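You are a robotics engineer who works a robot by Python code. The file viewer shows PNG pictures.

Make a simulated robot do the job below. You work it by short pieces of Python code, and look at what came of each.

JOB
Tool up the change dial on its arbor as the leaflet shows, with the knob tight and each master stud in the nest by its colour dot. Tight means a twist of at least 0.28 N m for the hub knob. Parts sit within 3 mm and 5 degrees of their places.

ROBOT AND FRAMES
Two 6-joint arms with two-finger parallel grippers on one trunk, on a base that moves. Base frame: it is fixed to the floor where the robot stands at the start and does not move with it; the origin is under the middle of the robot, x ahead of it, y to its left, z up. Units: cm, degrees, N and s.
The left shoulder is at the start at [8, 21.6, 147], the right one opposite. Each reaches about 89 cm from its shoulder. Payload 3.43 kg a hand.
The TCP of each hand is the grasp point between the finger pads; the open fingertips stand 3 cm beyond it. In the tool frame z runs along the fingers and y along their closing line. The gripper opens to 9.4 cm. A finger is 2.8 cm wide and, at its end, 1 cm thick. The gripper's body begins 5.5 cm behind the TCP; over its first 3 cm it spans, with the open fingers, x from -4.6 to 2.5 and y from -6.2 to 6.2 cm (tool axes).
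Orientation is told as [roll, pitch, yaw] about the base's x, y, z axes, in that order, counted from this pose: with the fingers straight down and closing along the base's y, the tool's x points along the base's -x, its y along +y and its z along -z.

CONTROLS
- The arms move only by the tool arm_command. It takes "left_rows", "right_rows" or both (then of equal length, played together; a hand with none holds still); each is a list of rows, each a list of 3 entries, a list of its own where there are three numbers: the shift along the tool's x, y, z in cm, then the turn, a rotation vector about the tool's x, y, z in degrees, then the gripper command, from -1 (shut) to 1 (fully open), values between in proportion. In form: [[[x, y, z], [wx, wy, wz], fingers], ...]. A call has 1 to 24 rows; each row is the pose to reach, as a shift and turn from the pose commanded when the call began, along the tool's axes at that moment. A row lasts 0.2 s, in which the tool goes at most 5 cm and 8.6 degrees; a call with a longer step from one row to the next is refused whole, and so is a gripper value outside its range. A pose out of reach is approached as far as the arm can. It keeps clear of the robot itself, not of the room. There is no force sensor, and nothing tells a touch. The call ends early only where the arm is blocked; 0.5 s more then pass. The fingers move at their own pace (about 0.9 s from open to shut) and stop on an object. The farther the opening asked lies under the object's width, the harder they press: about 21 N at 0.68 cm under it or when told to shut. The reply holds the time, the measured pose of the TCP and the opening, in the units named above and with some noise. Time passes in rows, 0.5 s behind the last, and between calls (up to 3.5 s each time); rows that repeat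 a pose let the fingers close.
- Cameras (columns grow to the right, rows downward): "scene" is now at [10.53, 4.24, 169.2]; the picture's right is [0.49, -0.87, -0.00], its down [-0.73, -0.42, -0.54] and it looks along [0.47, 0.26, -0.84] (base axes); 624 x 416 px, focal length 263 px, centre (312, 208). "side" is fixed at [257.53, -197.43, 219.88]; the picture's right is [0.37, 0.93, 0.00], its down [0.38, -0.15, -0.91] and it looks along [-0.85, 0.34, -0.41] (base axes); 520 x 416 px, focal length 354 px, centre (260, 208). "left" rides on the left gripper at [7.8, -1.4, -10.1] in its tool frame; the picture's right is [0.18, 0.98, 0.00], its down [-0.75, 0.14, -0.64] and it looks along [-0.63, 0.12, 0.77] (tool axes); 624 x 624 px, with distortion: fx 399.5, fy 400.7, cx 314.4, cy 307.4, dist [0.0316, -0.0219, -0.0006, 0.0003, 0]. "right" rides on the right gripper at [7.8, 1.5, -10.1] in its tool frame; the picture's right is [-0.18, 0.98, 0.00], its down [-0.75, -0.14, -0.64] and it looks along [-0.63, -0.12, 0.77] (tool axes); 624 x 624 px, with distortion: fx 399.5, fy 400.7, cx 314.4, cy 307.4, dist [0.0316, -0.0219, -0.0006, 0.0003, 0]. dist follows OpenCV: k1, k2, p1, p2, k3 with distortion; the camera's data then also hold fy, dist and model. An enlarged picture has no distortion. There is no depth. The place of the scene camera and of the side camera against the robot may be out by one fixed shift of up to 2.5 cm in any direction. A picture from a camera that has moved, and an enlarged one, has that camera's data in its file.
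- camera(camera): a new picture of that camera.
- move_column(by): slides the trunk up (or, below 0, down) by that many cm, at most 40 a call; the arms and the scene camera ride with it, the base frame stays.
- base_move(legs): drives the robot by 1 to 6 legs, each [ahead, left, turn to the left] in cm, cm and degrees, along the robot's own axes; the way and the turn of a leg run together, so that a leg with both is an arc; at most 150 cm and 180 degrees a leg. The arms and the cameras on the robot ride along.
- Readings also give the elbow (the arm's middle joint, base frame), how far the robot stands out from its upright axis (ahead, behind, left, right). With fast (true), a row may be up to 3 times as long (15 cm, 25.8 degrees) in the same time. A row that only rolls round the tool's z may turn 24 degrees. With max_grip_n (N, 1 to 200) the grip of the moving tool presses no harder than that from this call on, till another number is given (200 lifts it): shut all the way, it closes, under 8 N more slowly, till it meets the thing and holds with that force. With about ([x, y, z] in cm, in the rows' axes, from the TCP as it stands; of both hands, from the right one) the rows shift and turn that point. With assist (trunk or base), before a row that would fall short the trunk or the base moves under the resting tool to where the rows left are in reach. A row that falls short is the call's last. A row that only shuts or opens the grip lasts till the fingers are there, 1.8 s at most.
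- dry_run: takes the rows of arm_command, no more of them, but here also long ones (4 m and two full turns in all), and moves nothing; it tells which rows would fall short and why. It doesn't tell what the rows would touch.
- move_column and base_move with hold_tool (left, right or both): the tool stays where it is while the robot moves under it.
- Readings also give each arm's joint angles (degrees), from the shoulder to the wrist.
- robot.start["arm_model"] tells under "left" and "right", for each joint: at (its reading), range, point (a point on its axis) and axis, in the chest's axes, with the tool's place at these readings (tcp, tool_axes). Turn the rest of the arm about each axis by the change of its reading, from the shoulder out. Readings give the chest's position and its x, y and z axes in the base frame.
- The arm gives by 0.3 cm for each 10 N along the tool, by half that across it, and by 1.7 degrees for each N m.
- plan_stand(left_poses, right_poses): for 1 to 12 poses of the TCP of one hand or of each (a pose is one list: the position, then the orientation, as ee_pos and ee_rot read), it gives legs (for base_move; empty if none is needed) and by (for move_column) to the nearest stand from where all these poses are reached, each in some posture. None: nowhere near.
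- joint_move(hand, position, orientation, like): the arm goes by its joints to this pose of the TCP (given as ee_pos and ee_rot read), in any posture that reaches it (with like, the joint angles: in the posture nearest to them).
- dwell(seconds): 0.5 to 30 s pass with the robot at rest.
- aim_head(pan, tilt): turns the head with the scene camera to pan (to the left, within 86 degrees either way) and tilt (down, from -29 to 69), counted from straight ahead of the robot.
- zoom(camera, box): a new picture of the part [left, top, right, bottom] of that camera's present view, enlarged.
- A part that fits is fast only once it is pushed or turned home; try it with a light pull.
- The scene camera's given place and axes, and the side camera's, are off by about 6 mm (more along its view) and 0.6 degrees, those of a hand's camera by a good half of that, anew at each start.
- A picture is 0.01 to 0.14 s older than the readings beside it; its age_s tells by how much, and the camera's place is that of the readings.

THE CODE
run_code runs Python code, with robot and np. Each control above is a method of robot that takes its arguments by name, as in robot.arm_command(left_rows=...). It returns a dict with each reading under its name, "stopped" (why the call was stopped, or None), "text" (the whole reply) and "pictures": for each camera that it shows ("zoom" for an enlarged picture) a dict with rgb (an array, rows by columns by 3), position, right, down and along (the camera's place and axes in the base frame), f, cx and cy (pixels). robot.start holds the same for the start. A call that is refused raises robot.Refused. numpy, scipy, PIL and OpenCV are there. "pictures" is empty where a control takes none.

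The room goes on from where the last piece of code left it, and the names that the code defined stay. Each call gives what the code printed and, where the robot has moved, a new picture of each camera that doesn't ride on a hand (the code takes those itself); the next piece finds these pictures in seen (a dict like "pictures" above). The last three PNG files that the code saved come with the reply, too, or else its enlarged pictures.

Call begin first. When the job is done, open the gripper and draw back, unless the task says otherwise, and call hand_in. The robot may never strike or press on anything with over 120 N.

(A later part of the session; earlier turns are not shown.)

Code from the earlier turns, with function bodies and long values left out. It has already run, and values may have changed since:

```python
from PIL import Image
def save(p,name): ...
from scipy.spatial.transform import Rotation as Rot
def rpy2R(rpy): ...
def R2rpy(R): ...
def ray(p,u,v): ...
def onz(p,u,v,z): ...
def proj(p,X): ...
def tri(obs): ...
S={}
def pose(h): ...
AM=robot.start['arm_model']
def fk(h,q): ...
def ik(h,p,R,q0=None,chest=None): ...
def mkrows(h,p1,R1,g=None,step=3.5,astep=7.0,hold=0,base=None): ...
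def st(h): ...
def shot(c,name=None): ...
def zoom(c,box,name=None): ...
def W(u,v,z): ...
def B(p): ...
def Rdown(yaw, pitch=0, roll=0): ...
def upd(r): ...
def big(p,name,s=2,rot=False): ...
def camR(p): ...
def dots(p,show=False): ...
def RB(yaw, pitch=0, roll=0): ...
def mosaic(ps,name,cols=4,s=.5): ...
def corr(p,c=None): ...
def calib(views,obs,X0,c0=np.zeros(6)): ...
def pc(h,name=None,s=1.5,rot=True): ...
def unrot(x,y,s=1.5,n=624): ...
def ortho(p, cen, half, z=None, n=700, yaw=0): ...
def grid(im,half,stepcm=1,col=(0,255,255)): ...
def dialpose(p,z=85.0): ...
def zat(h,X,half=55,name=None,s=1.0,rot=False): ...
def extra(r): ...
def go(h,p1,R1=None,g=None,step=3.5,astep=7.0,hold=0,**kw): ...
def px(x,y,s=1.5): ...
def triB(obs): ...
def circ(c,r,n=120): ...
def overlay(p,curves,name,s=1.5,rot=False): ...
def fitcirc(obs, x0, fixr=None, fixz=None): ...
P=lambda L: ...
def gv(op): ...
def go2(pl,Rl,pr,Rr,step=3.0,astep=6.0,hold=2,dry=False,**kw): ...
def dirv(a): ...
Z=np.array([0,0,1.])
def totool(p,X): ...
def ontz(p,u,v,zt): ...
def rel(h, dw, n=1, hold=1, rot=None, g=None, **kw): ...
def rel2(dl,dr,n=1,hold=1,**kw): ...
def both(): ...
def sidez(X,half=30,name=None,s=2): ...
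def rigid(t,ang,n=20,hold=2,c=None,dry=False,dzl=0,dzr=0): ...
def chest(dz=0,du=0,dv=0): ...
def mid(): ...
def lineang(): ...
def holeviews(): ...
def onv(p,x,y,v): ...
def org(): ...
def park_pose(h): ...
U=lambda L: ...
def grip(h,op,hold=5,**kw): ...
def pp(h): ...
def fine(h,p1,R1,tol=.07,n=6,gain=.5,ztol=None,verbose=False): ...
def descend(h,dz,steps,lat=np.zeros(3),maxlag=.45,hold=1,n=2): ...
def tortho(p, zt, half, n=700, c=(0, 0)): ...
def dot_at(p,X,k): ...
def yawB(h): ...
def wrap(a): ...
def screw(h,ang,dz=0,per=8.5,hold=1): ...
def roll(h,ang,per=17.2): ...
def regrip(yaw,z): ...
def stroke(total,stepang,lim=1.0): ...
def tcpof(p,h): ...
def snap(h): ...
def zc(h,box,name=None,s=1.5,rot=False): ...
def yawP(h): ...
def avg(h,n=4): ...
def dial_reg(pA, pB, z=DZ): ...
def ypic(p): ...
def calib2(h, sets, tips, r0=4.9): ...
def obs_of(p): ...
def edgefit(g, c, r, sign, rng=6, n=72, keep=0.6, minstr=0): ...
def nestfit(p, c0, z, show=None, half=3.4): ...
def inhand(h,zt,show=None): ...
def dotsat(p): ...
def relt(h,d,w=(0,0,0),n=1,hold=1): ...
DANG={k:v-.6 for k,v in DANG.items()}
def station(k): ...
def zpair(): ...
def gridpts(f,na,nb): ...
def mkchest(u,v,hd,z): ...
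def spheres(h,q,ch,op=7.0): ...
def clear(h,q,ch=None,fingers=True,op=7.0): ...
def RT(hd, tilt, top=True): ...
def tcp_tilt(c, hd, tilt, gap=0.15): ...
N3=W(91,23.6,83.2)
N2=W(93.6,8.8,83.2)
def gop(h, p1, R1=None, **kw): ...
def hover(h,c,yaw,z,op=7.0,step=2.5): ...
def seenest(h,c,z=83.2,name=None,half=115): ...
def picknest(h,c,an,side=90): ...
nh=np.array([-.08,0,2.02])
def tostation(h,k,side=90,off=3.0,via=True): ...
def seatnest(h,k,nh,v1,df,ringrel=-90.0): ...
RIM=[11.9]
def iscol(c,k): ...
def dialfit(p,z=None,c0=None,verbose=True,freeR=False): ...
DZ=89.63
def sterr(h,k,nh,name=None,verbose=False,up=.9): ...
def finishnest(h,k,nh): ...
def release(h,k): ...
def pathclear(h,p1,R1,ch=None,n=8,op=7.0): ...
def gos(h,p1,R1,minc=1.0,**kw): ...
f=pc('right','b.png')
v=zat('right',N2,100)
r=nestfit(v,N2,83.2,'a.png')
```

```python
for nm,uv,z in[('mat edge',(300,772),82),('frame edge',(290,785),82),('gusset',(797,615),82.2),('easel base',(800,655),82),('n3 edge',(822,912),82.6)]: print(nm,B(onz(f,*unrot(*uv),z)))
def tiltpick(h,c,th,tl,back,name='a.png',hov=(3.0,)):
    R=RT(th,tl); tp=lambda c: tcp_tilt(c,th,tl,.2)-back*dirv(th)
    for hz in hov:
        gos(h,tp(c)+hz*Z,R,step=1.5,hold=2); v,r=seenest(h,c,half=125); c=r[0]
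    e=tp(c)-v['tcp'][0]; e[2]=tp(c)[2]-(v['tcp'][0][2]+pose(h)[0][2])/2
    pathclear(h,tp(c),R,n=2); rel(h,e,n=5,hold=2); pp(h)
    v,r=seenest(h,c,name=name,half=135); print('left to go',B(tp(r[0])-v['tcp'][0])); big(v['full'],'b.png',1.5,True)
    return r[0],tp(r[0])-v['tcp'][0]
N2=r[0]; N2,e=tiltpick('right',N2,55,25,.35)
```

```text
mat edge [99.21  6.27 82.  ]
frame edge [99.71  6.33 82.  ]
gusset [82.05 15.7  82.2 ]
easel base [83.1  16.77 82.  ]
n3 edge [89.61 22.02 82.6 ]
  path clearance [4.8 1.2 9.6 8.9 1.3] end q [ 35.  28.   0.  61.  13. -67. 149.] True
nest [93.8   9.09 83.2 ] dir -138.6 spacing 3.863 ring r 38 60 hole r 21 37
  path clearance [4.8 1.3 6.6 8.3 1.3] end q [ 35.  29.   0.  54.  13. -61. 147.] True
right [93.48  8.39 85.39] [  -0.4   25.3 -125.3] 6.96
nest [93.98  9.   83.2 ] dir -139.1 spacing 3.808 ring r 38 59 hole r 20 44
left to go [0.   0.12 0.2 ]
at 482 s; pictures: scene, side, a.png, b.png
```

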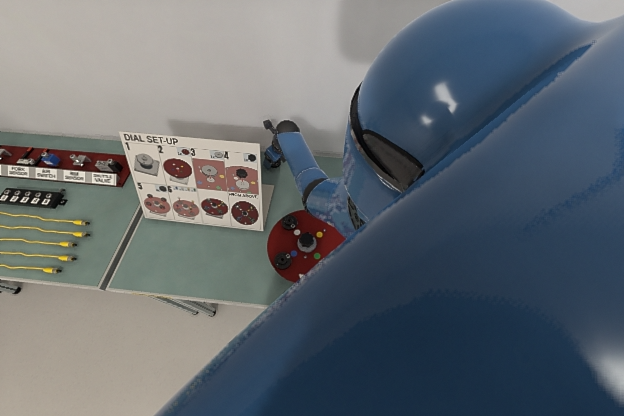

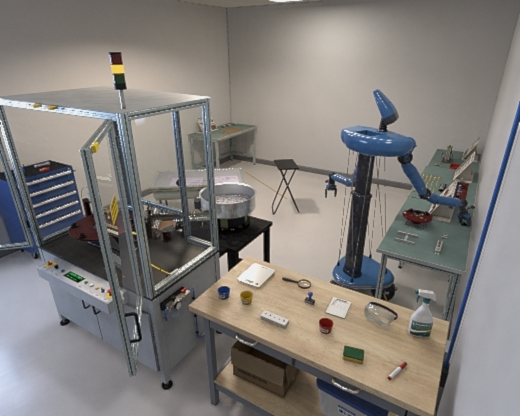

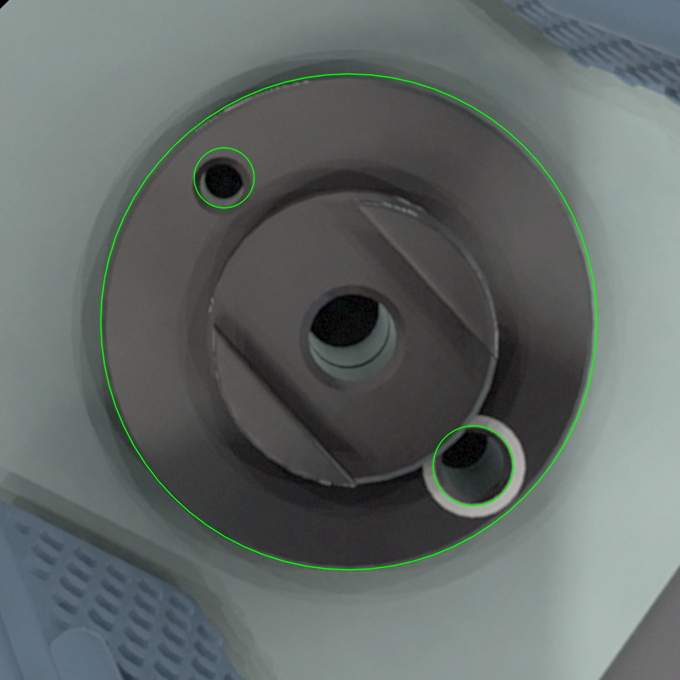

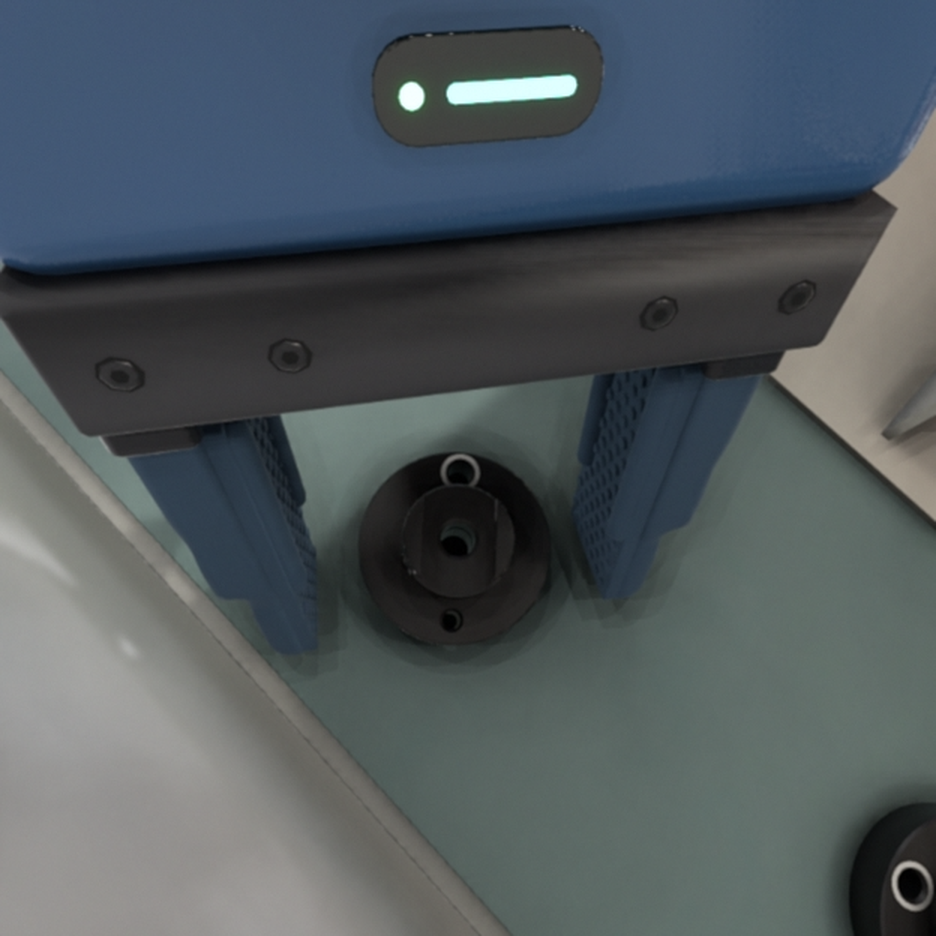

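```python
grip('right',5.6,hold=1); print(grip('right',0,hold=4)); pp('right')
zg=(pose('right')[0][2]+snap('right')['tcp'][0][2])/2; h0=zc('right',[170,130,450,410])
rel('right',3*Z,n=4); h1=zc('right',[170,130,450,410])
SA=W(78,-5,83.2); tpA=tcp_tilt(SA,90,25,.2)-.35*dirv(90); tpA[2]=zg
gos('right',tpA+3*Z,RT(90,25),step=2.5,hold=2); pp('right'); h2=zc('right',[170,130,450,410])
mosaic([h0,h1,h2],'a.png',3,.7); print(zg)
```

```text
4.97
right [93.48  8.39 85.34] [  -0.3   25.1 -125.3] 4.97
  path clearance [2.7 3.3 9.4 2.4 3.1] end q [ 50.   1.   0.  98.  24. -94. 105.] True
right [77.91 -5.19 88.33] [ -0.1  24.9 -90.2] 4.97
85.3961391127313
at 489 s; pictures: scene, side, a.png
```

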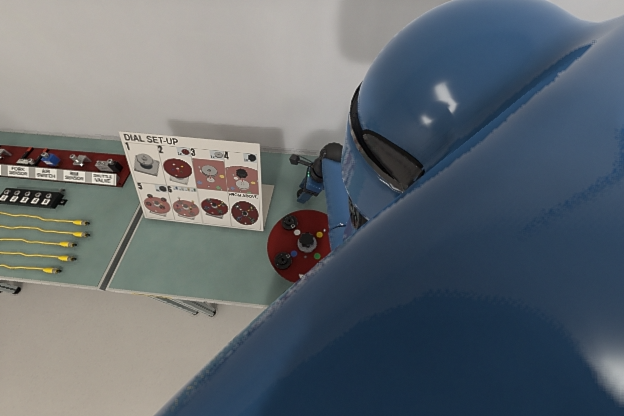

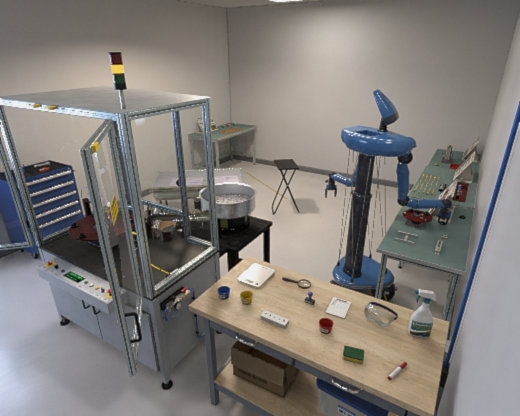

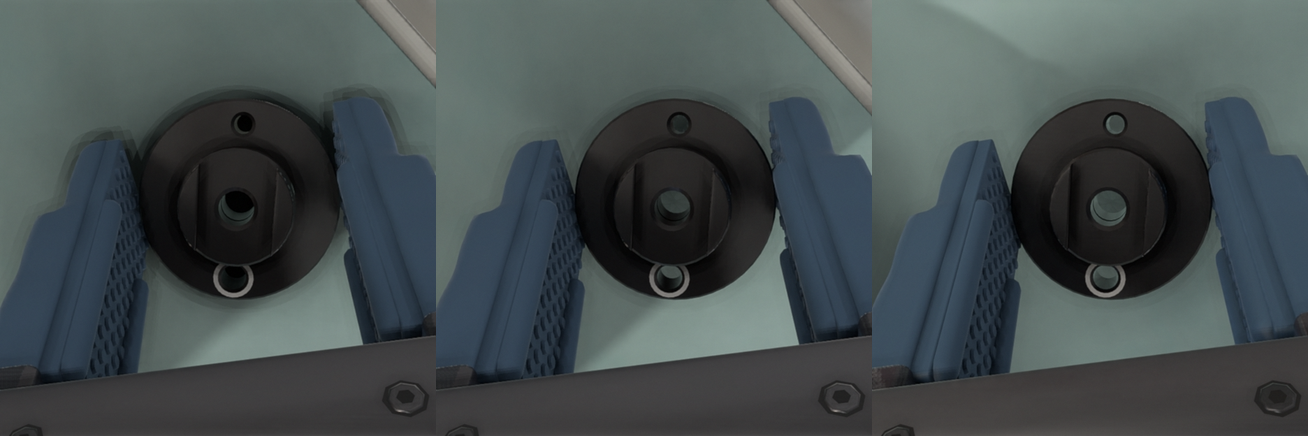

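```python
def setdown(h,zg):
    dz=(pose(h)[0][2]+snap(h)['tcp'][0][2])/2-zg
    rel(h,-(dz-.4)*Z,n=4,hold=1); descend(h,.55,2,maxlag=.2); grip(h,6.8,hold=4); rel(h,4.5*Z,n=5,hold=1); pp(h)
setdown('right',zg)
v,r=seenest('right',SA,half=115); NA,anA=r[0],r[1]
gos('right',W(90,0,92),RT(88,38))
r=upd(robot.move_column(by=-5.5,hold_tool='right')); print(extra(r),B(S['chest position'])); both()
gos('right',W(91,10,90),RT(88,48),hold=2)
f=pc('right','b.png'); N3=W(90.9,24,83.2); v=zat('right',N3,100); r=nestfit(v,N3,83.2,'a.png')
```

```text
[77.92 -5.45 85.55] lag -0.0 [  0.   24.9 -90.2] 4.97
   [77.87 -5.28 85.43] lag 0.15 [ -0.1  25.  -90.2] 4.97
right [77.89 -5.28 90.09] [  0.3  25.  -90.1] 6.73
nest [78.03 -4.78 83.2 ] dir -103.8 spacing 3.876 ring r 38 63 hole r 22 39
  path clearance [ 4.9  4.1 11.2  4.   4.5] end q [ 51.  20.   0.  75.  37. -86. 103.] True
 [ 19.71 -18.17 136.04]
L [-28.62  13.01  77.62] [-0.2, 0.1, -7.3] 9.38 | R [89.66  0.22 91.75] [-0.1, 37.9, -55.5] 6.73
  path clearance [4.6 3.1 8.5 6.3 3.5] end q [ 43.  25.   0.  69.  45. -78. 108.] True
nest [90.71 23.96 83.2 ] dir -59.9 spacing 3.989 ring r 38 64 hole r 22 23
at 498 s; pictures: scene, side, b.png, a.png
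```

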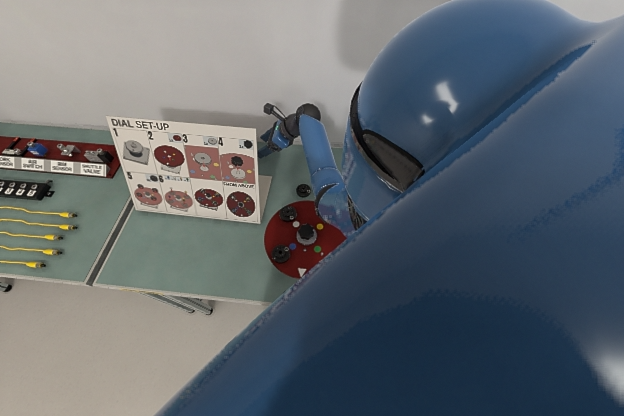

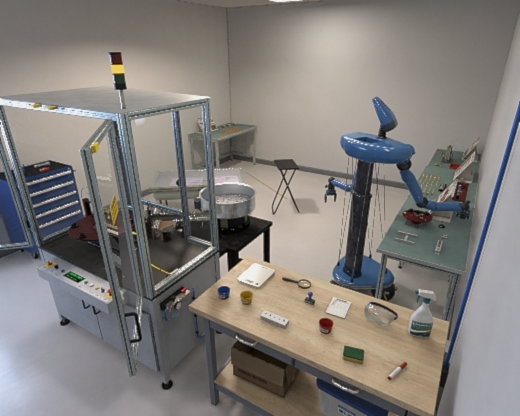

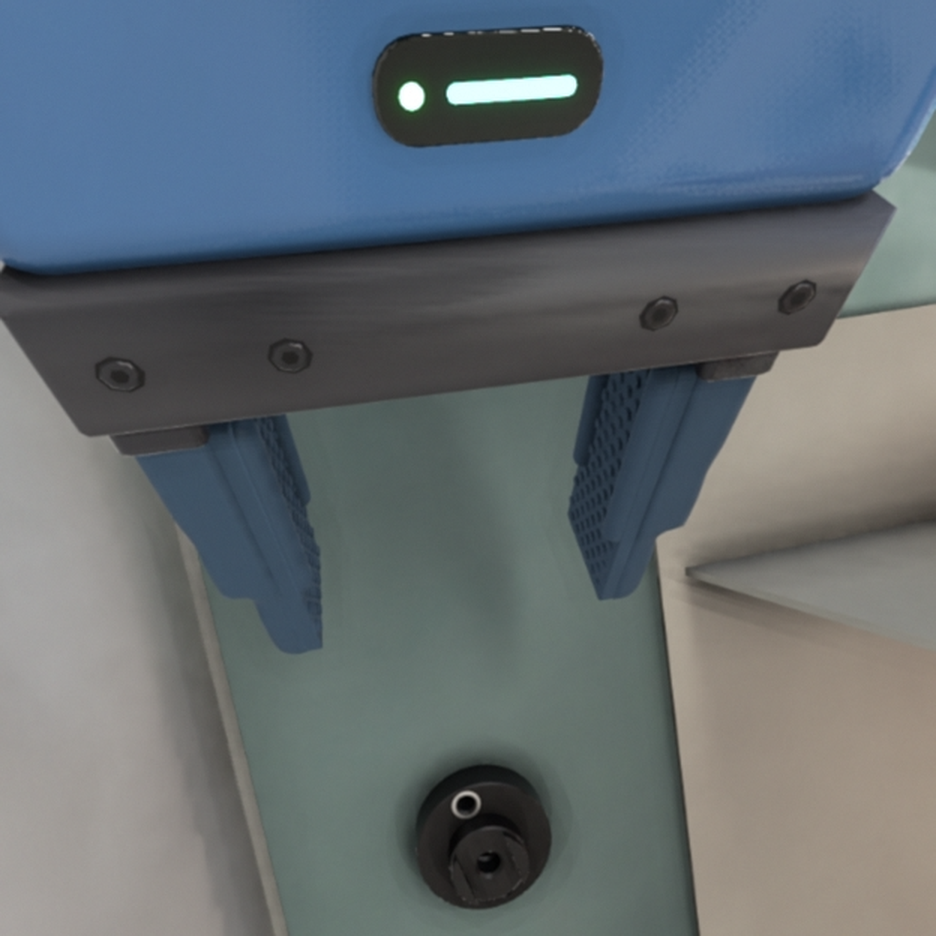

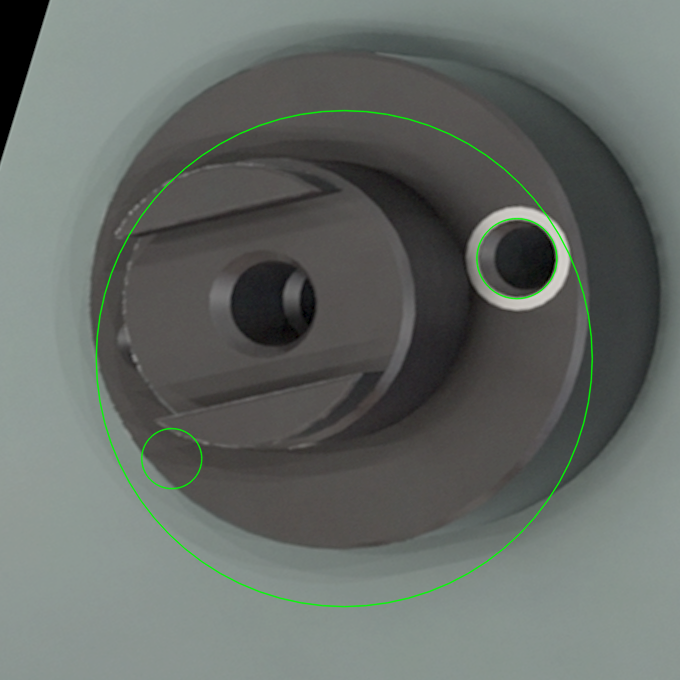

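```python
N3=W(91.3,24.0,83.2)
for dz in(0,-2):
  for th in(82,88,94):
    for tl in(46,50,54,58):
        ch=chest(dz); R=RT(th,tl); p=tcp_tilt(N3,th,tl,.2); q,ok=ik('right',p,R,q0=[30,40,0,40,45,-60,100],chest=ch)
        if ok:
            q2,_=ik('right',p+2.5*Z,R,q0=q,chest=ch); print(dz,th,tl,np.round(q),np.round(clear('right',q,ch),1),np.round(clear('right',q2,ch),1))
sidez(W(80,5,98),42,'a.png');
```

```text
0 82 46 [ 29.  37.   0.  41.  43. -53. 112.] [1.6 3.6 4.  5.4 3.3] [1.2 3.6 6.5 5.8 3.3]
0 82 50 [ 30.  36.   0.  41.  49. -52. 107.] [2.6 3.6 3.4 5.1 3.3] [2.2 3.6 5.9 5.5 3.3]
0 82 54 [ 31.  36.   0.  40.  55. -50. 101.] [3.2 3.7 2.7 4.8 3.3] [3.2 3.7 5.2 5.2 3.3]
0 82 58 [ 31.  35.   0.  38.  62. -49.  95.] [3.  3.8 2.1 4.5 3.3] [3.4 3.8 4.6 4.9 3.3]
0 88 46 [ 30.  42.   0.  32.  47. -55. 102.] [2.1 2.8 4.  5.5 3.2] [1.8 2.8 6.5 5.9 3.2]
0 88 50 [ 31.  42.   0.  31.  53. -54.  97.] [3.  2.9 3.4 5.2 3.2] [2.8 2.9 5.9 5.6 3.2]
0 88 54 [ 32.  42.   0.  28.  59. -53.  91.] [3.9 2.9 2.7 5.  3.2] [3.8 2.9 5.2 5.4 3.2]
0 88 58 [ 33.  43.   0.  23.  67. -52.  83.] [3.8 2.9 2.1 4.7 3.2] [4.2 2.9 4.6 5.2 3.2]
-2 82 46 [ 29.  36.   0.  48.  41. -57. 116.] [1.9 3.6 4.  5.4 3.3] [1.5 3.6 6.5 5.8 3.3]
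-2 82 50 [ 30.  34.   0.  48.  46. -55. 112.] [2.9 3.6 3.4 5.1 3.3] [2.4 3.6 5.9 5.5 3.3]
-2 82 54 [ 31.  34.   0.  47.  52. -54. 107.] [3.2 3.7 2.7 4.8 3.3] [3.4 3.7 5.2 5.2 3.3]
-2 82 58 [ 31.  33.   0.  46.  58. -52. 101.] [3.  3.8 2.1 4.5 3.3] [3.4 3.8 4.6 4.9 3.3]
-2 88 46 [ 30.  40.   0.  41.  44. -59. 107.] [2.4 2.8 4.  5.5 3.2] [2.1 2.8 6.5 5.9 3.2]
-2 88 50 [ 31.  39.   0.  40.  50. -58. 103.] [3.4 2.9 3.4 5.2 3.2] [3.1 2.9 5.9 5.6 3.2]
-2 88 54 [ 32.  38.   0.  39.  55. -57.  98.] [3.9 2.9 2.7 5.  3.2] [4.  2.9 5.2 5.4 3.2]
-2 88 58 [ 33.  38.   0.  36.  62. -56.  92.] [3.8 2.9 2.1 4.7 3.2] [4.2 2.9 4.6 5.2 3.2]
-2 94 46 [ 31.  45.   0.  30.  47. -61.  98.] [2.6 2.  4.  5.6 2.9] [2.5 2.  6.5 6.  2.9]
-2 94 50 [ 32.  45.   0.  28.  53. -60.  93.] [3.6 2.  3.4 5.4 2.9] [3.5 2.  5.9 5.8 2.9]
-2 94 54 [ 33.  46.   0.  25.  59. -59.  87.] [4.5 1.9 2.7 5.2 2.9] [4.4 1.9 5.2 5.7 2.9]
-2 94 58 [ 34.  50.   0.  13.  68. -57.  76.] [4.7 1.9 2.1 5.1 2.8] [5.1 1.9 4.6 5.5 2.8]
at 498 s; pictures: a.png
```

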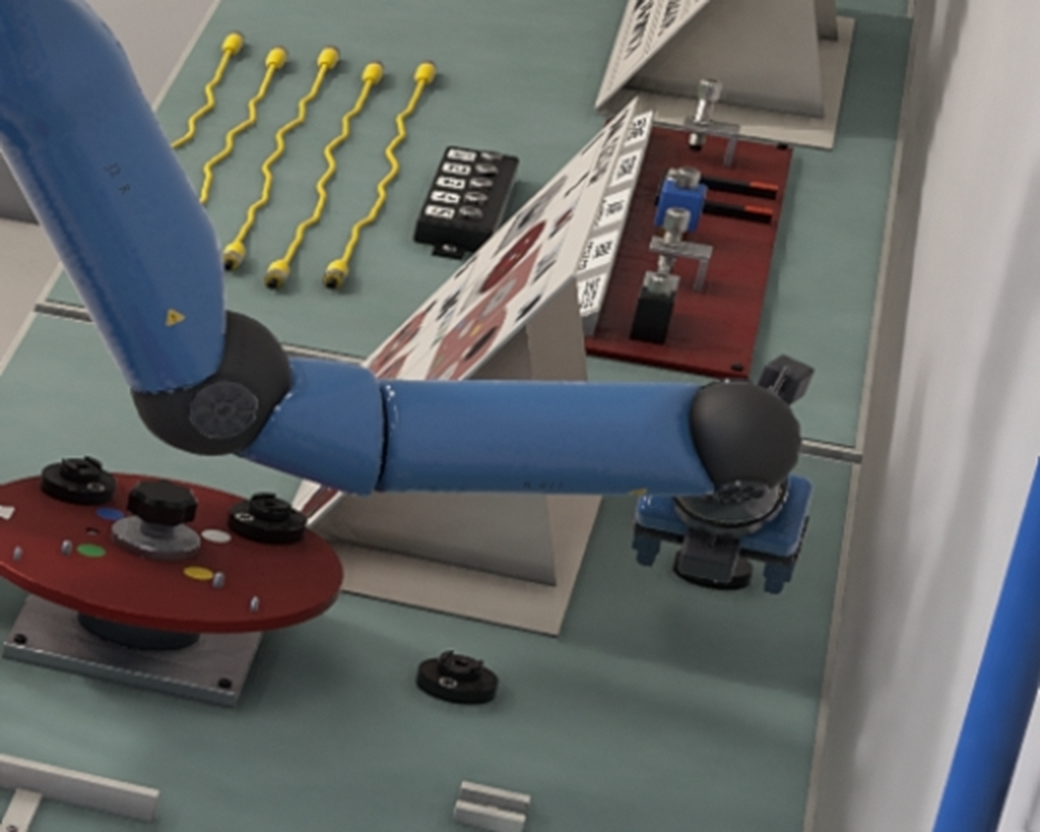

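```python
N3,e=tiltpick('right',N3,87,52,0.0,hov=(2.8,))
big(zoom('scene',[215,95,345,205]),'c.png',1.5)
```

```text
path clearance [3.2 3.  5.9 4.4 3.2] end q [ 31.  37.   0.  44.  51. -58. 104.] True
nest [91.21 23.99 83.2 ] dir -76.4 spacing 3.808 ring r 38 58 hole r 24 36
  path clearance [3.3 3.  3.1 5.  3.2] end q [ 31.  40.   0.  33.  55. -53.  96.] True
right [90.96 22.28 85.04] [  0.5  52.  -92.4] 6.73
nest [91.28 23.98 83.2 ] dir -77.0 spacing 3.868 ring r 38 55 hole r 22 26
left to go [0.12 0.11 0.16]
at 502 s; pictures: scene, side, a.png, b.png, c.png
```

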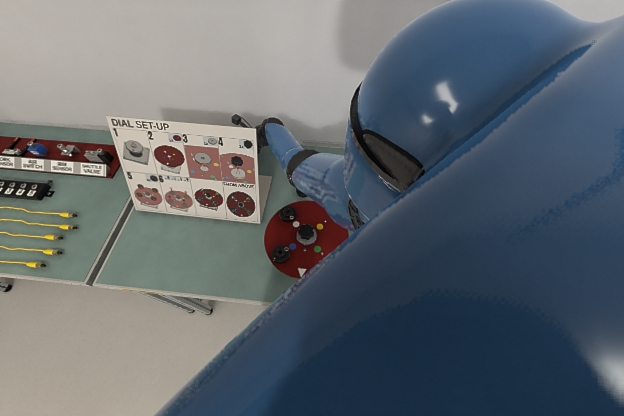

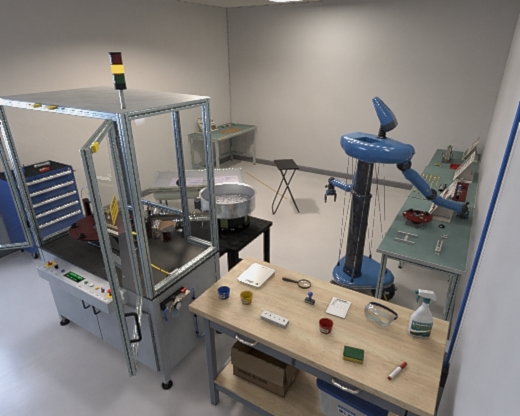

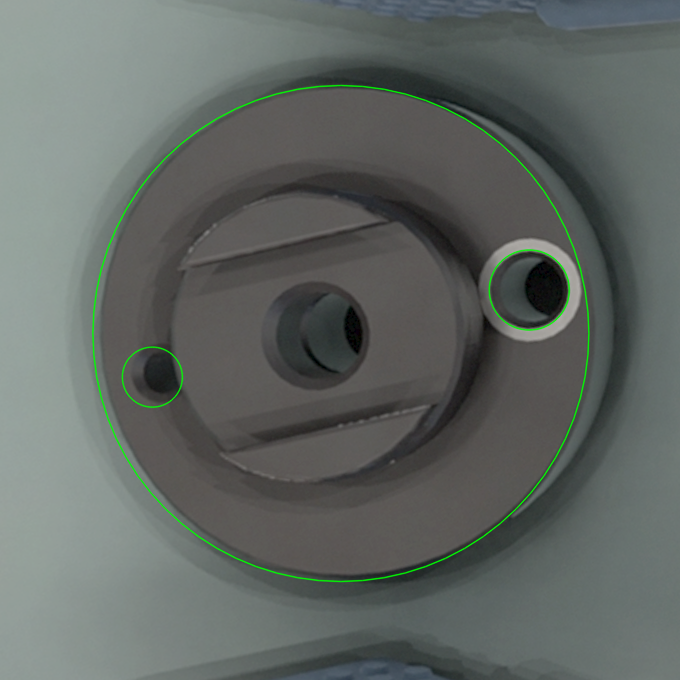

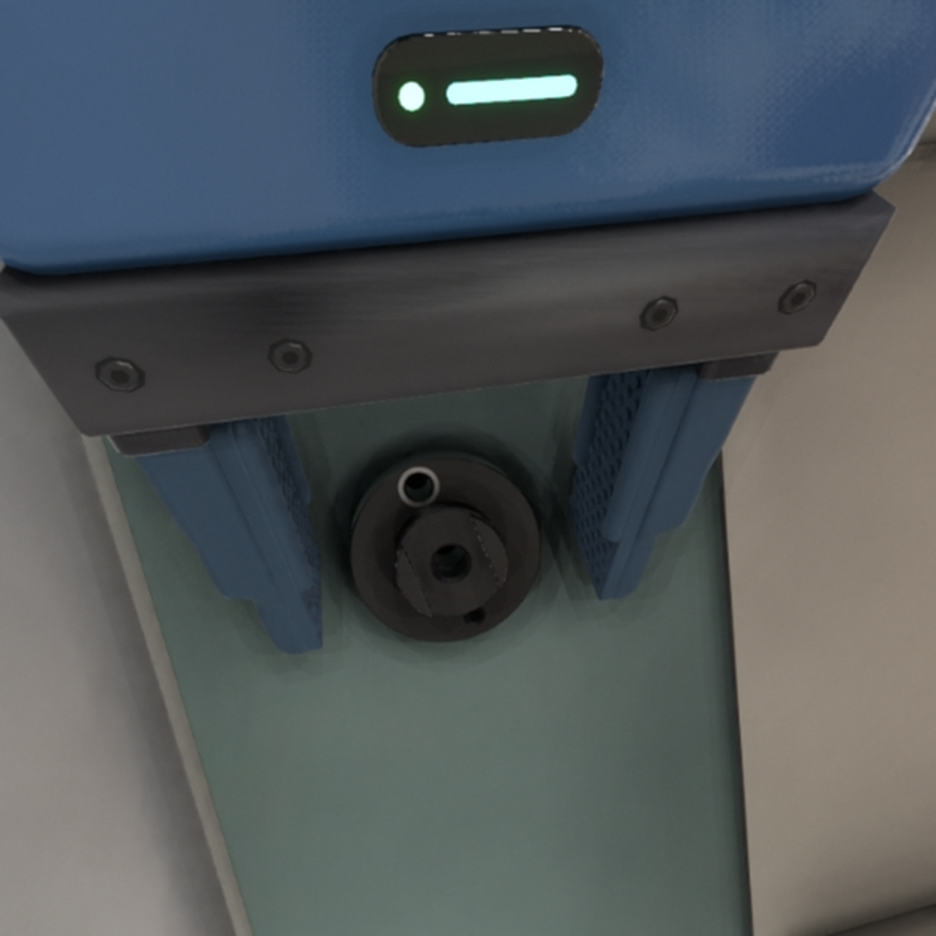

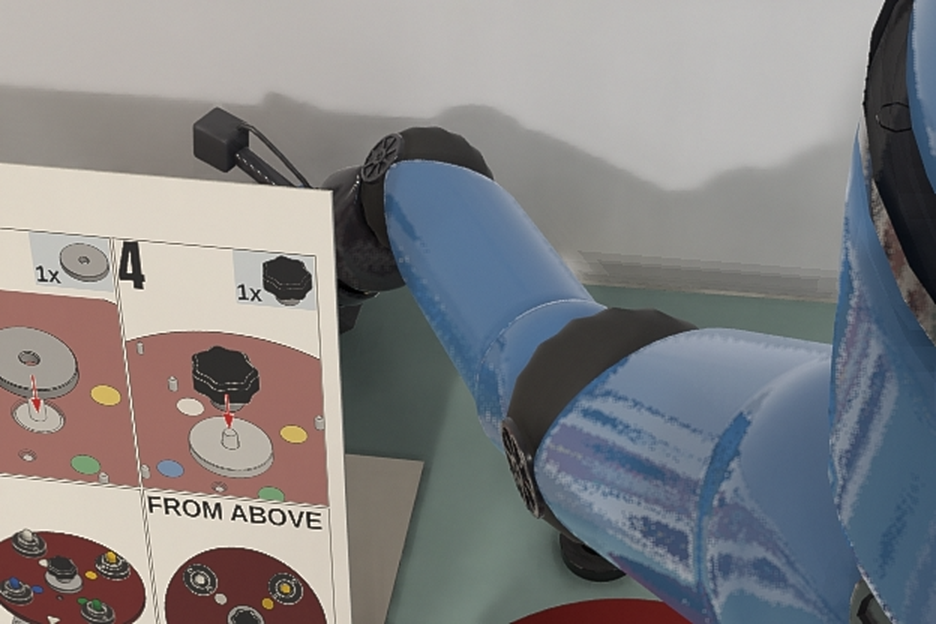

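```python
rel('right',W(.08,.08,0.03),hold=1)
grip('right',5.6,hold=1); print(grip('right',0,hold=4)); pp('right')
zg=(pose('right')[0][2]+snap('right')['tcp'][0][2])/2; h0=zc('right',[170,130,450,410])
rel('right',3*Z,n=5); h1=zc('right',[170,130,450,410]); pp('right')
R=RT(87,52)
gos('right',W(91,-10,zg+3),R,step=2,hold=1); h2=zc('right',[170,130,450,410])
mosaic([h0,h1,h2],'a.png',3,.7); print(zg)
SB=W(79,-14.5,83.2); tpB=tcp_tilt(SB,87,52,.2); tpB[2]=zg
pathclear('right',tpB+3*Z,R); print(robot.dry_run(right_rows=mkrows('right',tpB+3*Z,R))['text'],robot.dry_run(right_rows=mkrows('right',tpB,R))['text'])
```

```text
4.91
right [90.95 22.41 85.07] [  0.   52.  -92.7] 4.91
right [91.11 22.34 87.89] [  0.3  51.8 -92.6] 4.91
  path clearance [3.2 3.1 5.9 4.2 3.3] end q [ 67.  20.   0.  72.  52. -93.  90.] True
85.05764256286113
  path clearance [2.3 4.8 6.  6.  5.1] end q [  78.    2.    0.   96.   53. -106.   88.] True
every row is in reach every row is in reach
at 511 s; pictures: scene, side, a.png
```

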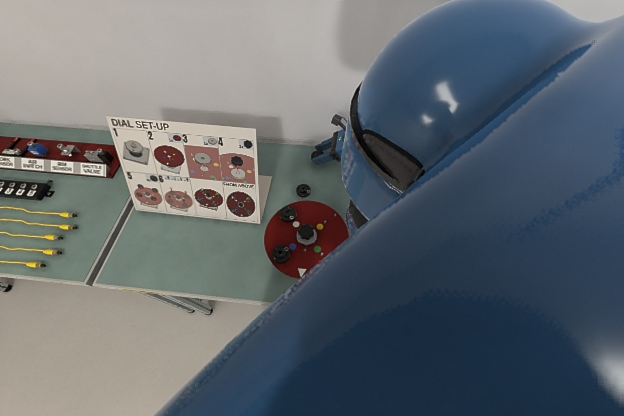

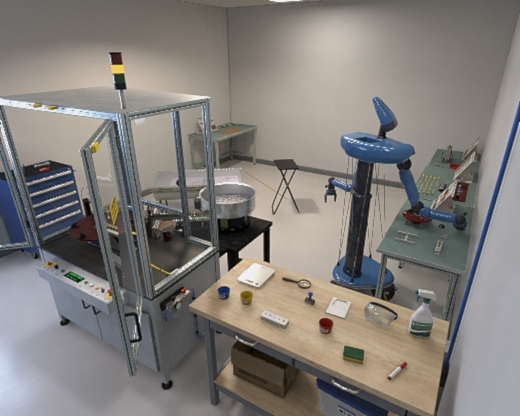

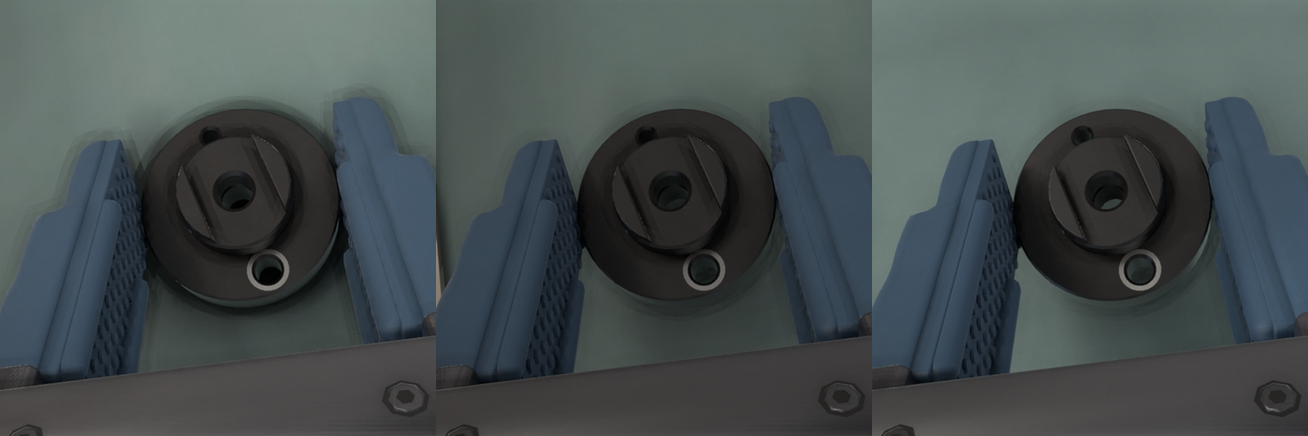

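```python
gos('right',tpB+3*Z,R,step=2,hold=2); setdown('right',zg)
v=zat('right',SB,125); r=nestfit(v,SB,83.2,'a.png'); NB,anB=r[0],r[1]
r=upd(robot.move_column(by=12)); print(extra(r),B(S['chest position'])); both()
gos('right',W(82,-14,104),RB(180,-0)@Rot.from_euler('x',0).as_matrix() if False else RT(87,10),hold=0) if False else None
print(S['right_joint angles'])
```

```text
path clearance [2.3 4.8 6.  6.  5.1] end q [  78.    2.    0.   96.   53. -106.   88.] True
   [ 79.11 -15.92  85.22] lag 0.12 [  0.1  52.1 -93.3] 4.91
   [ 78.95 -15.92  85.11] lag 0.28 [  0.3  51.9 -93.2] 4.91
right [ 78.97 -15.85  89.26] [  0.   52.  -93.2] 6.76
nest [ 79.2  -14.41  83.2 ] dir -77.1 spacing 3.806 ring r 38 71 hole r 24 28
 [ 19.6  -18.14 147.95]
L [-28.57  13.14  89.56] [-0.2, 0.1, -7.3] 9.38 | R [ 79.1  -15.98 101.29] [0.1, 52.1, -56.9] 6.76
[77.8, 2.5, 0.0, 97.5, 53.2, -106.4, 90.0]
at 520 s; pictures: scene, side, a.png
```

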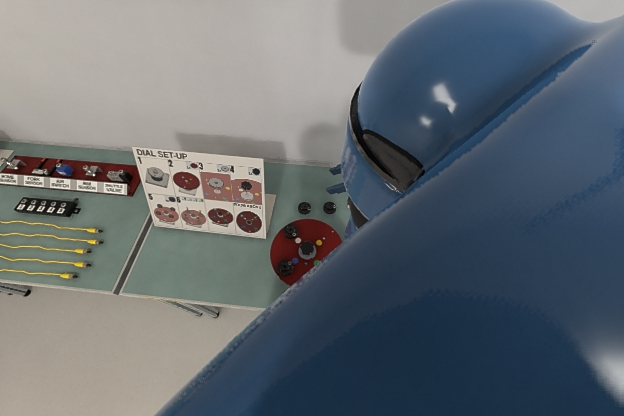

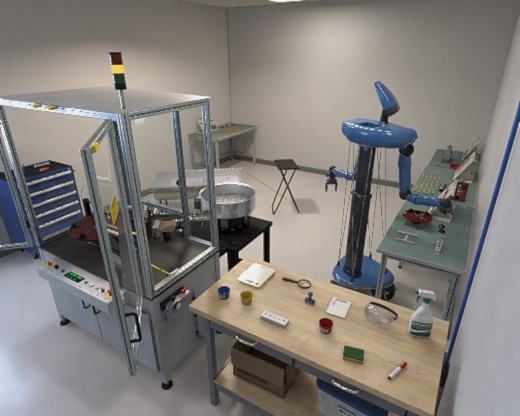

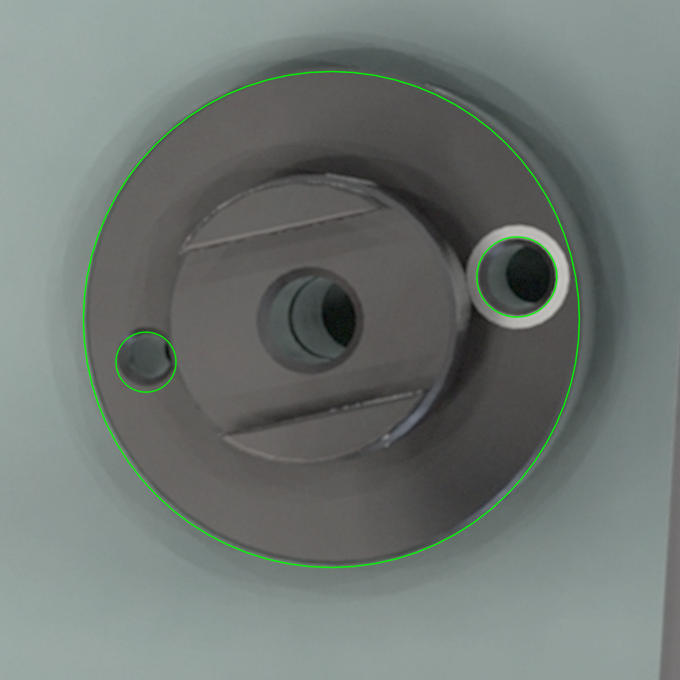

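```python
both()
print(org(), S.keys() if hasattr(S,'keys') else S)
```

```text
L [-28.57  13.14  89.56] [-0.2, 0.1, -7.3] 9.38 | R [ 79.1  -15.98 101.29] [0.1, 52.1, -56.9] 6.76
[ 19.6  -18.14   0.  ] dict_keys(['stopped', 'time', 'left_ee_pos', 'left_ee_rot', 'left_opening', 'left_joint angles', 'left_elbow', 'right_ee_pos', 'right_ee_rot', 'right_opening', 'right_joint angles', 'right_elbow', 'trunk travel left (down, up)', 'robot x, y, heading', 'stands out', 'chest position', 'chest axes', 'head pan, tilt', "left joints allow a turn about the tool's z of", '7.43 times; it has an f, cx and cy of its own', '5.47 times; it has an f, cx and cy of its own', '11.56 times; it has an f, cx and cy of its own', '10.95 times; it has an f, cx and cy of its own', '9.46 times; it has an f, cx and cy of its own', '8.67 times; it has an f, cx and cy of its own', "right joints allow a turn about the tool's z of", '1.85 times; it has an f, cx and cy of its own', '2.89 times; it has an f, cx and cy of its own', 'left hand out of reach, approached as far as the arm can', '2.84 times; it has an f, cx and cy of its own', '2.61 times; it has an f, cx and cy of its own', '4.21 times; it has an f, cx and cy of its own', '3.51 times; it has an f, cx and cy of its own', '2.19 times; it has an f, cx and cy of its own', '2.60 times; it has an f, cx and cy of its own', '3.12 times; it has an f, cx and cy of its own', 'right hand out of reach, approached as far as the arm can', '4.47 times; it has an f, cx and cy of its own', '4.46 times; it has an f, cx and cy of its own', '2.41 times; it has an f, cx and cy of its own', '4.48 times; it has an f, cx and cy of its own', '5.21 times; it has an f, cx and cy of its own', '3.47 times; it has an f, cx and cy of its own', '4.17 times; it has an f, cx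 and cy of its own', '11.82 times; it has an f, cx and cy of its own', '6.01 times; it has an f, cx and cy of its own', '4.16 times; it has an f, cx and cy of its own', '3.68 times; it has an f, cx and cy of its own', '2.50 times; it has an f, cx and cy of its own', '6.04 times; it has an f, cx and cy of its own', '3.13 times; it has an f, cx and cy of its own', '6.93 times; it has an f, cx and cy of its own', '4.33 times; it has an f, cx and cy of its own', '2.72 times; it has an f, cx and cy of its own', '2.51 times; it has an f, cx and cy of its own', '2.32 times; it has an f, cx and cy of its own', '2.24 times; it has an f, cx and cy of its own', '6.19 times; it has an f, cx and cy of its own', '3.78 times; it has an f, cx and cy of its own'])
at 520 s; pictures: none, as the robot has not moved
```

```python
p1=robot.camera(camera='side')['pictures']['side']; p2=robot.camera(camera='scene')['pictures']['scene']
Image.fromarray(p1['rgb']).resize((1040,832),Image.LANCZOS).save('a.png'); Image.fromarray(p2['rgb']).resize((1248,832),Image.LANCZOS).save('b.png')
print(S['robot x, y, heading'],S['stands out'],S['trunk travel left (down, up)'],S['chest position'])
```

```text
[26.57, -3.2, 97.5] [35.3, 36.3, 67.7, 63.7] [-81.2, 2.8] [26.54, -2.97, 147.95]
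at 520 s; pictures: a.png, b.png
```

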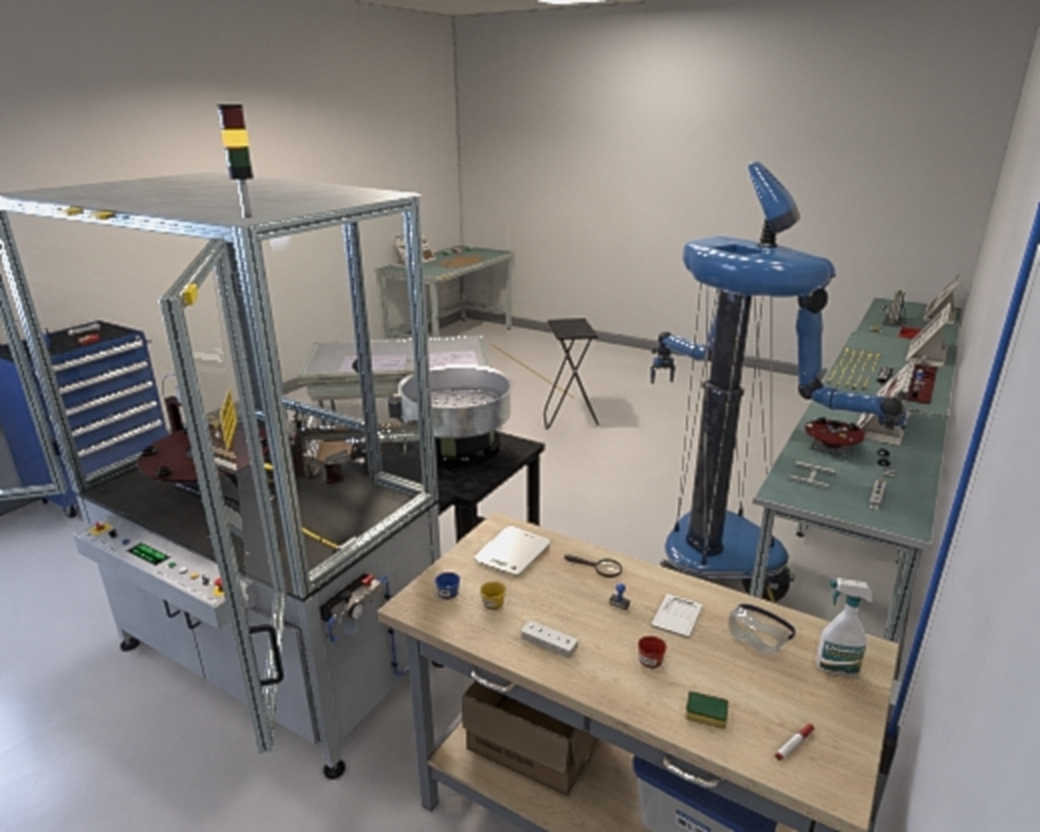

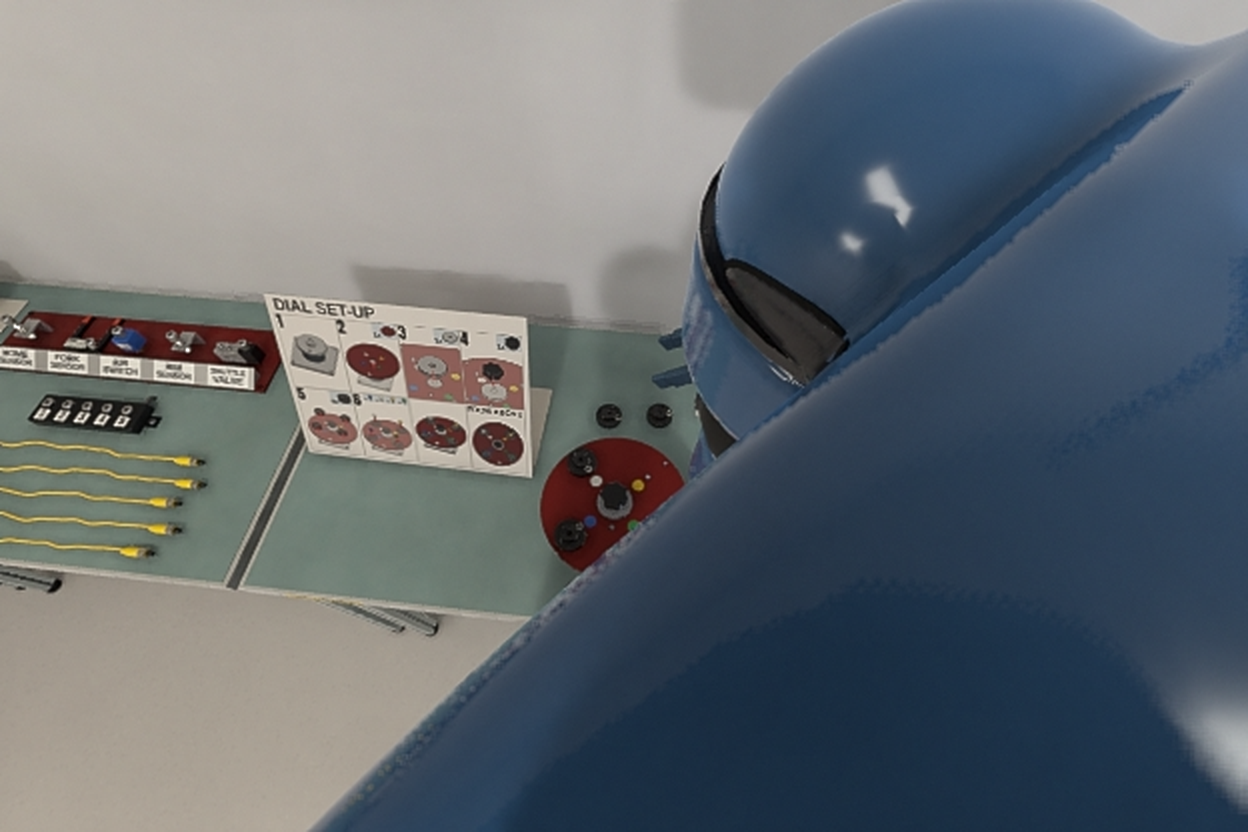

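```python
r=upd(robot.base_move(legs=[[0,0,-61]])); print(r['stopped']); both(); print(org(),S['robot x, y, heading'])
r=upd(robot.base_move(legs=[[0,10,0]])); print(r['stopped']); both(); print(org(),S['robot x, y, heading'])
upd(robot.aim_head(pan=-15,tilt=58)); print(S['chest position'],S['right_joint angles'])
```

```text
None
L [24.06 39.19 89.74] [-0.1, 0.0, -68.7] 9.38 | R [ 50.2  -69.24 101.27] [0.1, 52.1, -118.3] 6.76
[ 19.6 -18.2   0. ] [26.71, -2.93, 36.2]
None
L [24.03 49.33 89.7 ] [0.0, -0.1, -68.7] 9.38 | R [ 50.11 -59.17 101.37] [0.3, 52.0, -118.2] 6.76
[19.67 -8.    0.  ] [20.9, 4.98, 36.2]
[20.8, 5.06, 148.0] [77.8, 2.5, 0.0, 97.6, 53.2, -106.4, 90.0]
at 526 s; pictures: scene, side
```

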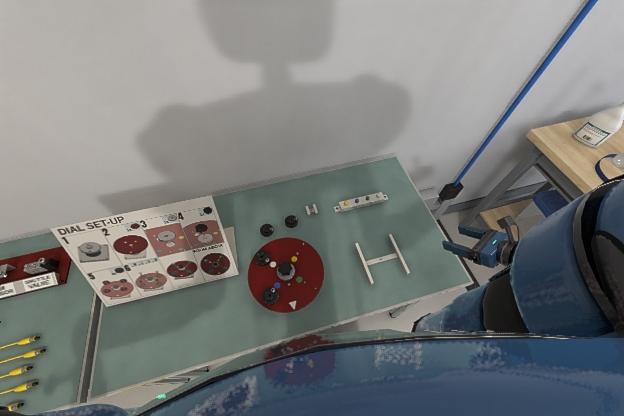

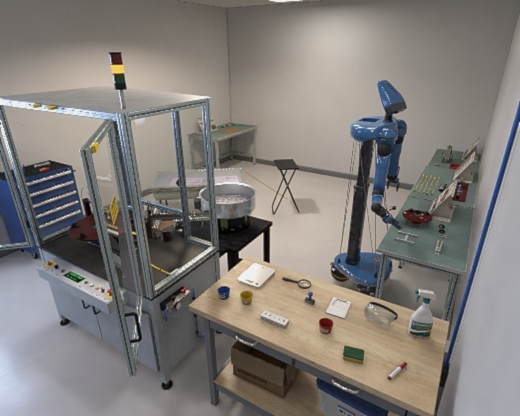

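```python
h='right'
print(AM[h]['range'], S['right_elbow'], B(np.array(S['right_elbow'])))
q0=[20,10,0,80,0,-100,20]
for dz in (0,-3,-6,-8):
    ch=chest(dz); print('dz',dz)
    for nm,p_,y in (('via',W(62,-45,97),-30),('NA hov',NA*[1,1,0]+91*Z,-13.8),('NA',NA*[1,1,0]+85.2*Z,-13.8),('NB',NB*[1,1,0]+85.2*Z,12.9),('yel',station('yellow')*[1,1,0]+96.3*Z,-135),('gre',station('green')*[1,1,0]+96.3*Z,135),('stud',W(80,-49,87.5),0)):
        q,ok=ik(h,p_,RB(y),q0,ch); print('  ',nm,np.round(q),ok,clear(h,q,ch))
```

```text
[[-107.0, 107.0], [-66.0, 124.0], [0.0, 0.0], [2.0, 147.0], [-164.0, 164.0], [-115.0, 115.0], [-172.0, 172.0]] [43.6, -10.85, 111.86] [ 28.65 -34.61 111.86]
dz 0
   via [  24.    4.    0.  103.   -0. -106.    6.] True [21.06 33.7  20.   15.93 34.65]
   NA hov [-27.  41.   0.  35.  -0. -76.  40.] True [ 6.34 17.35 14.    5.67 19.74]
   NA [-27.  47.   0.  12.  -0. -56.  40.] False [ 2.11 18.52  8.82  5.1  20.55]
   NB [-17.  46.   0.  12.  -0. -58.   4.] True [ 2.16 16.19  8.22  7.42 18.65]
   yel [ -23.    7.    0.   98.   -0. -105.  158.] True [ 7.88 26.61 19.3   1.01 31.61]
   gre [ -32.  -11.    0.  117.    0. -106. -103.] True [ 7.85 41.18 19.3   0.9  44.06]
   stud [ 20.  48.   0.  12.  -0. -61. -20.] False [ 6.97 15.42 10.57 -0.81 18.88]
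dz -3
   via [  24.    5.    0.  107.   -0. -112.    6.] True [21.06 33.7  20.   15.93 34.65]
   NA hov [-27.  38.   0.  46.   0. -84.  40.] True [ 6.34 17.35 14.    5.67 19.74]
   NA [-27.  49.   0.  12.  -0. -61.  40.] False [ 2.1  17.49  8.26  6.1  19.83]
   NB [-17.  36.   0.  39.  -0. -74.   4.] True [ 2.16 16.17  8.2   7.45 18.63]
   yel [ -23.    7.    0.  102.   -0. -110.  158.] True [ 7.88 26.61 19.3   1.01 31.61]
   gre [ -32.  -10.    0.  121.    0. -111. -103.] True [ 7.85 41.18 19.3   0.9  44.06]
   stud [ 20.  39.   0.  37.  -0. -76. -20.] True [ 6.91 15.29 10.5  -0.8  18.79]
dz -6
   via [  24.    6.    0.  111.   -0. -117.    6.] False [19.69 33.7  19.23 15.93 34.65]
   NA hov [-27.  36.   0.  54.   0. -90.  40.] True [ 6.34 17.35 14.    5.67 19.74]
   NA [-27.  40.   0.  36.  -0. -76.  40.] True [ 2.13 17.35  8.2   6.23 19.74]
   NB [-17.  33.   0.  49.  -0. -82.   4.] True [ 2.16 16.17  8.2   7.45 18.63]
   yel [ -23.    9.    0.  106.   -0. -115.  158.] True [ 7.88 26.61 19.3   1.01 31.61]
   gre [ -32.   -8.    0.  125.    0. -117. -103.] False [ 7.85 41.18 19.3   0.9  44.06]
   stud [ 20.  37.   0.  47.  -0. -84. -20.] True [ 6.91 15.29 10.5  -0.8  18.79]
dz -8
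   via [  24.    7.    0.  113.   -0. -121.    6.] False [18.85 33.7  17.54 15.93 34.65]
   NA hov [-27.  36.   0.  58.   0. -94.  40.] True [ 6.34 17.35 14.    5.67 19.74]
   NA [-27.  38.   0.  44.   0. -82.  40.] True [ 2.13 17.35  8.2   6.23 19.74]
   NB [-17.  32.   0.  55.  -0. -87.   4.] True [ 2.16 16.17  8.2   7.45 18.63]
   yel [ -23.   10.    0.  109.   -0. -118.  158.] False [ 7.88 26.61 17.93  1.01 31.61]
   gre [ -32.   -7.    0.  128.    0. -121. -103.] False [ 7.85 41.18 18.98  0.9  44.06]
   stud [ 20.  36.   0.  53.  -0. -88. -20.] True [ 6.91 15.29 10.5  -0.8  18.79]
at 526 s; pictures: none, as the robot has not moved
```

```python
r=gos(h,W(66,-42,99),RB(-30),step=3); pp(h); print(S['right_joint angles'])
```

```text
  path clearance [20.7 29.7 19.6 14.3 30.6] end q [  17.    8.    0.  100.   -0. -109.   12.] True
right [ 65.99 -41.85  98.84] [ -0.1  -0.2 -30. ] 6.76
[17.3, 8.2, 0.0, 100.5, -0.2, -108.6, 12.5]
at 531 s; pictures: scene, side
```

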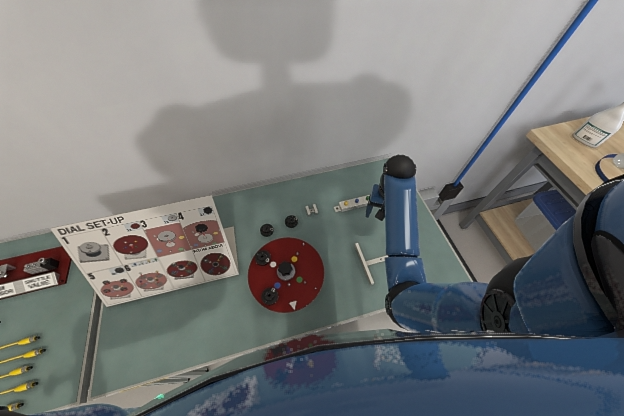

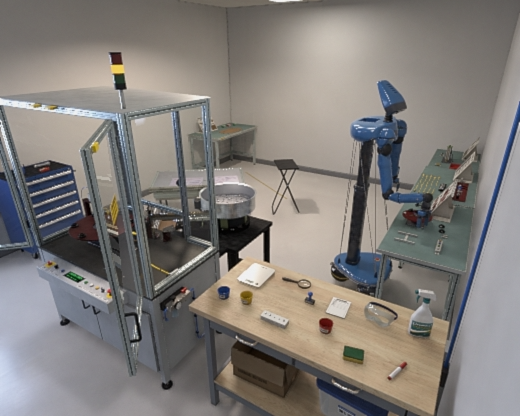

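```python
gos(h,W(76,-30,98),RB(0),step=3)
upd(robot.move_column(by=-4)); pp(h); print(S['chest position'])
hover(h,NB,anB+90,92); pp(h)
v,r=seenest(h,NB,name='a.png'); big(v['full'],'b.png',1.5,True)
```

```text
path clearance [16.3 19.3 21.   9.7 22.8] end q [   0.   21.    0.   80.    0. -102.   -0.] True
right [ 76.03 -30.12  94.04] [ 0.   0.3 -0.4] 6.76
[20.79, 5.0, 144.18]
ik [-16.82  31.28   0.    60.59   0.01 -91.88   3.8 ] True clear [ 8.62 16.17 15.    6.92 18.64]
right [ 79.24 -14.19  92.09] [ 0.   0.3 13.2] 6.92
nest [ 79.32 -14.32  83.2 ] dir -77.3 spacing 3.87 ring r 38 71 hole r 23 27
at 535 s; pictures: scene, side, a.png, b.png
```

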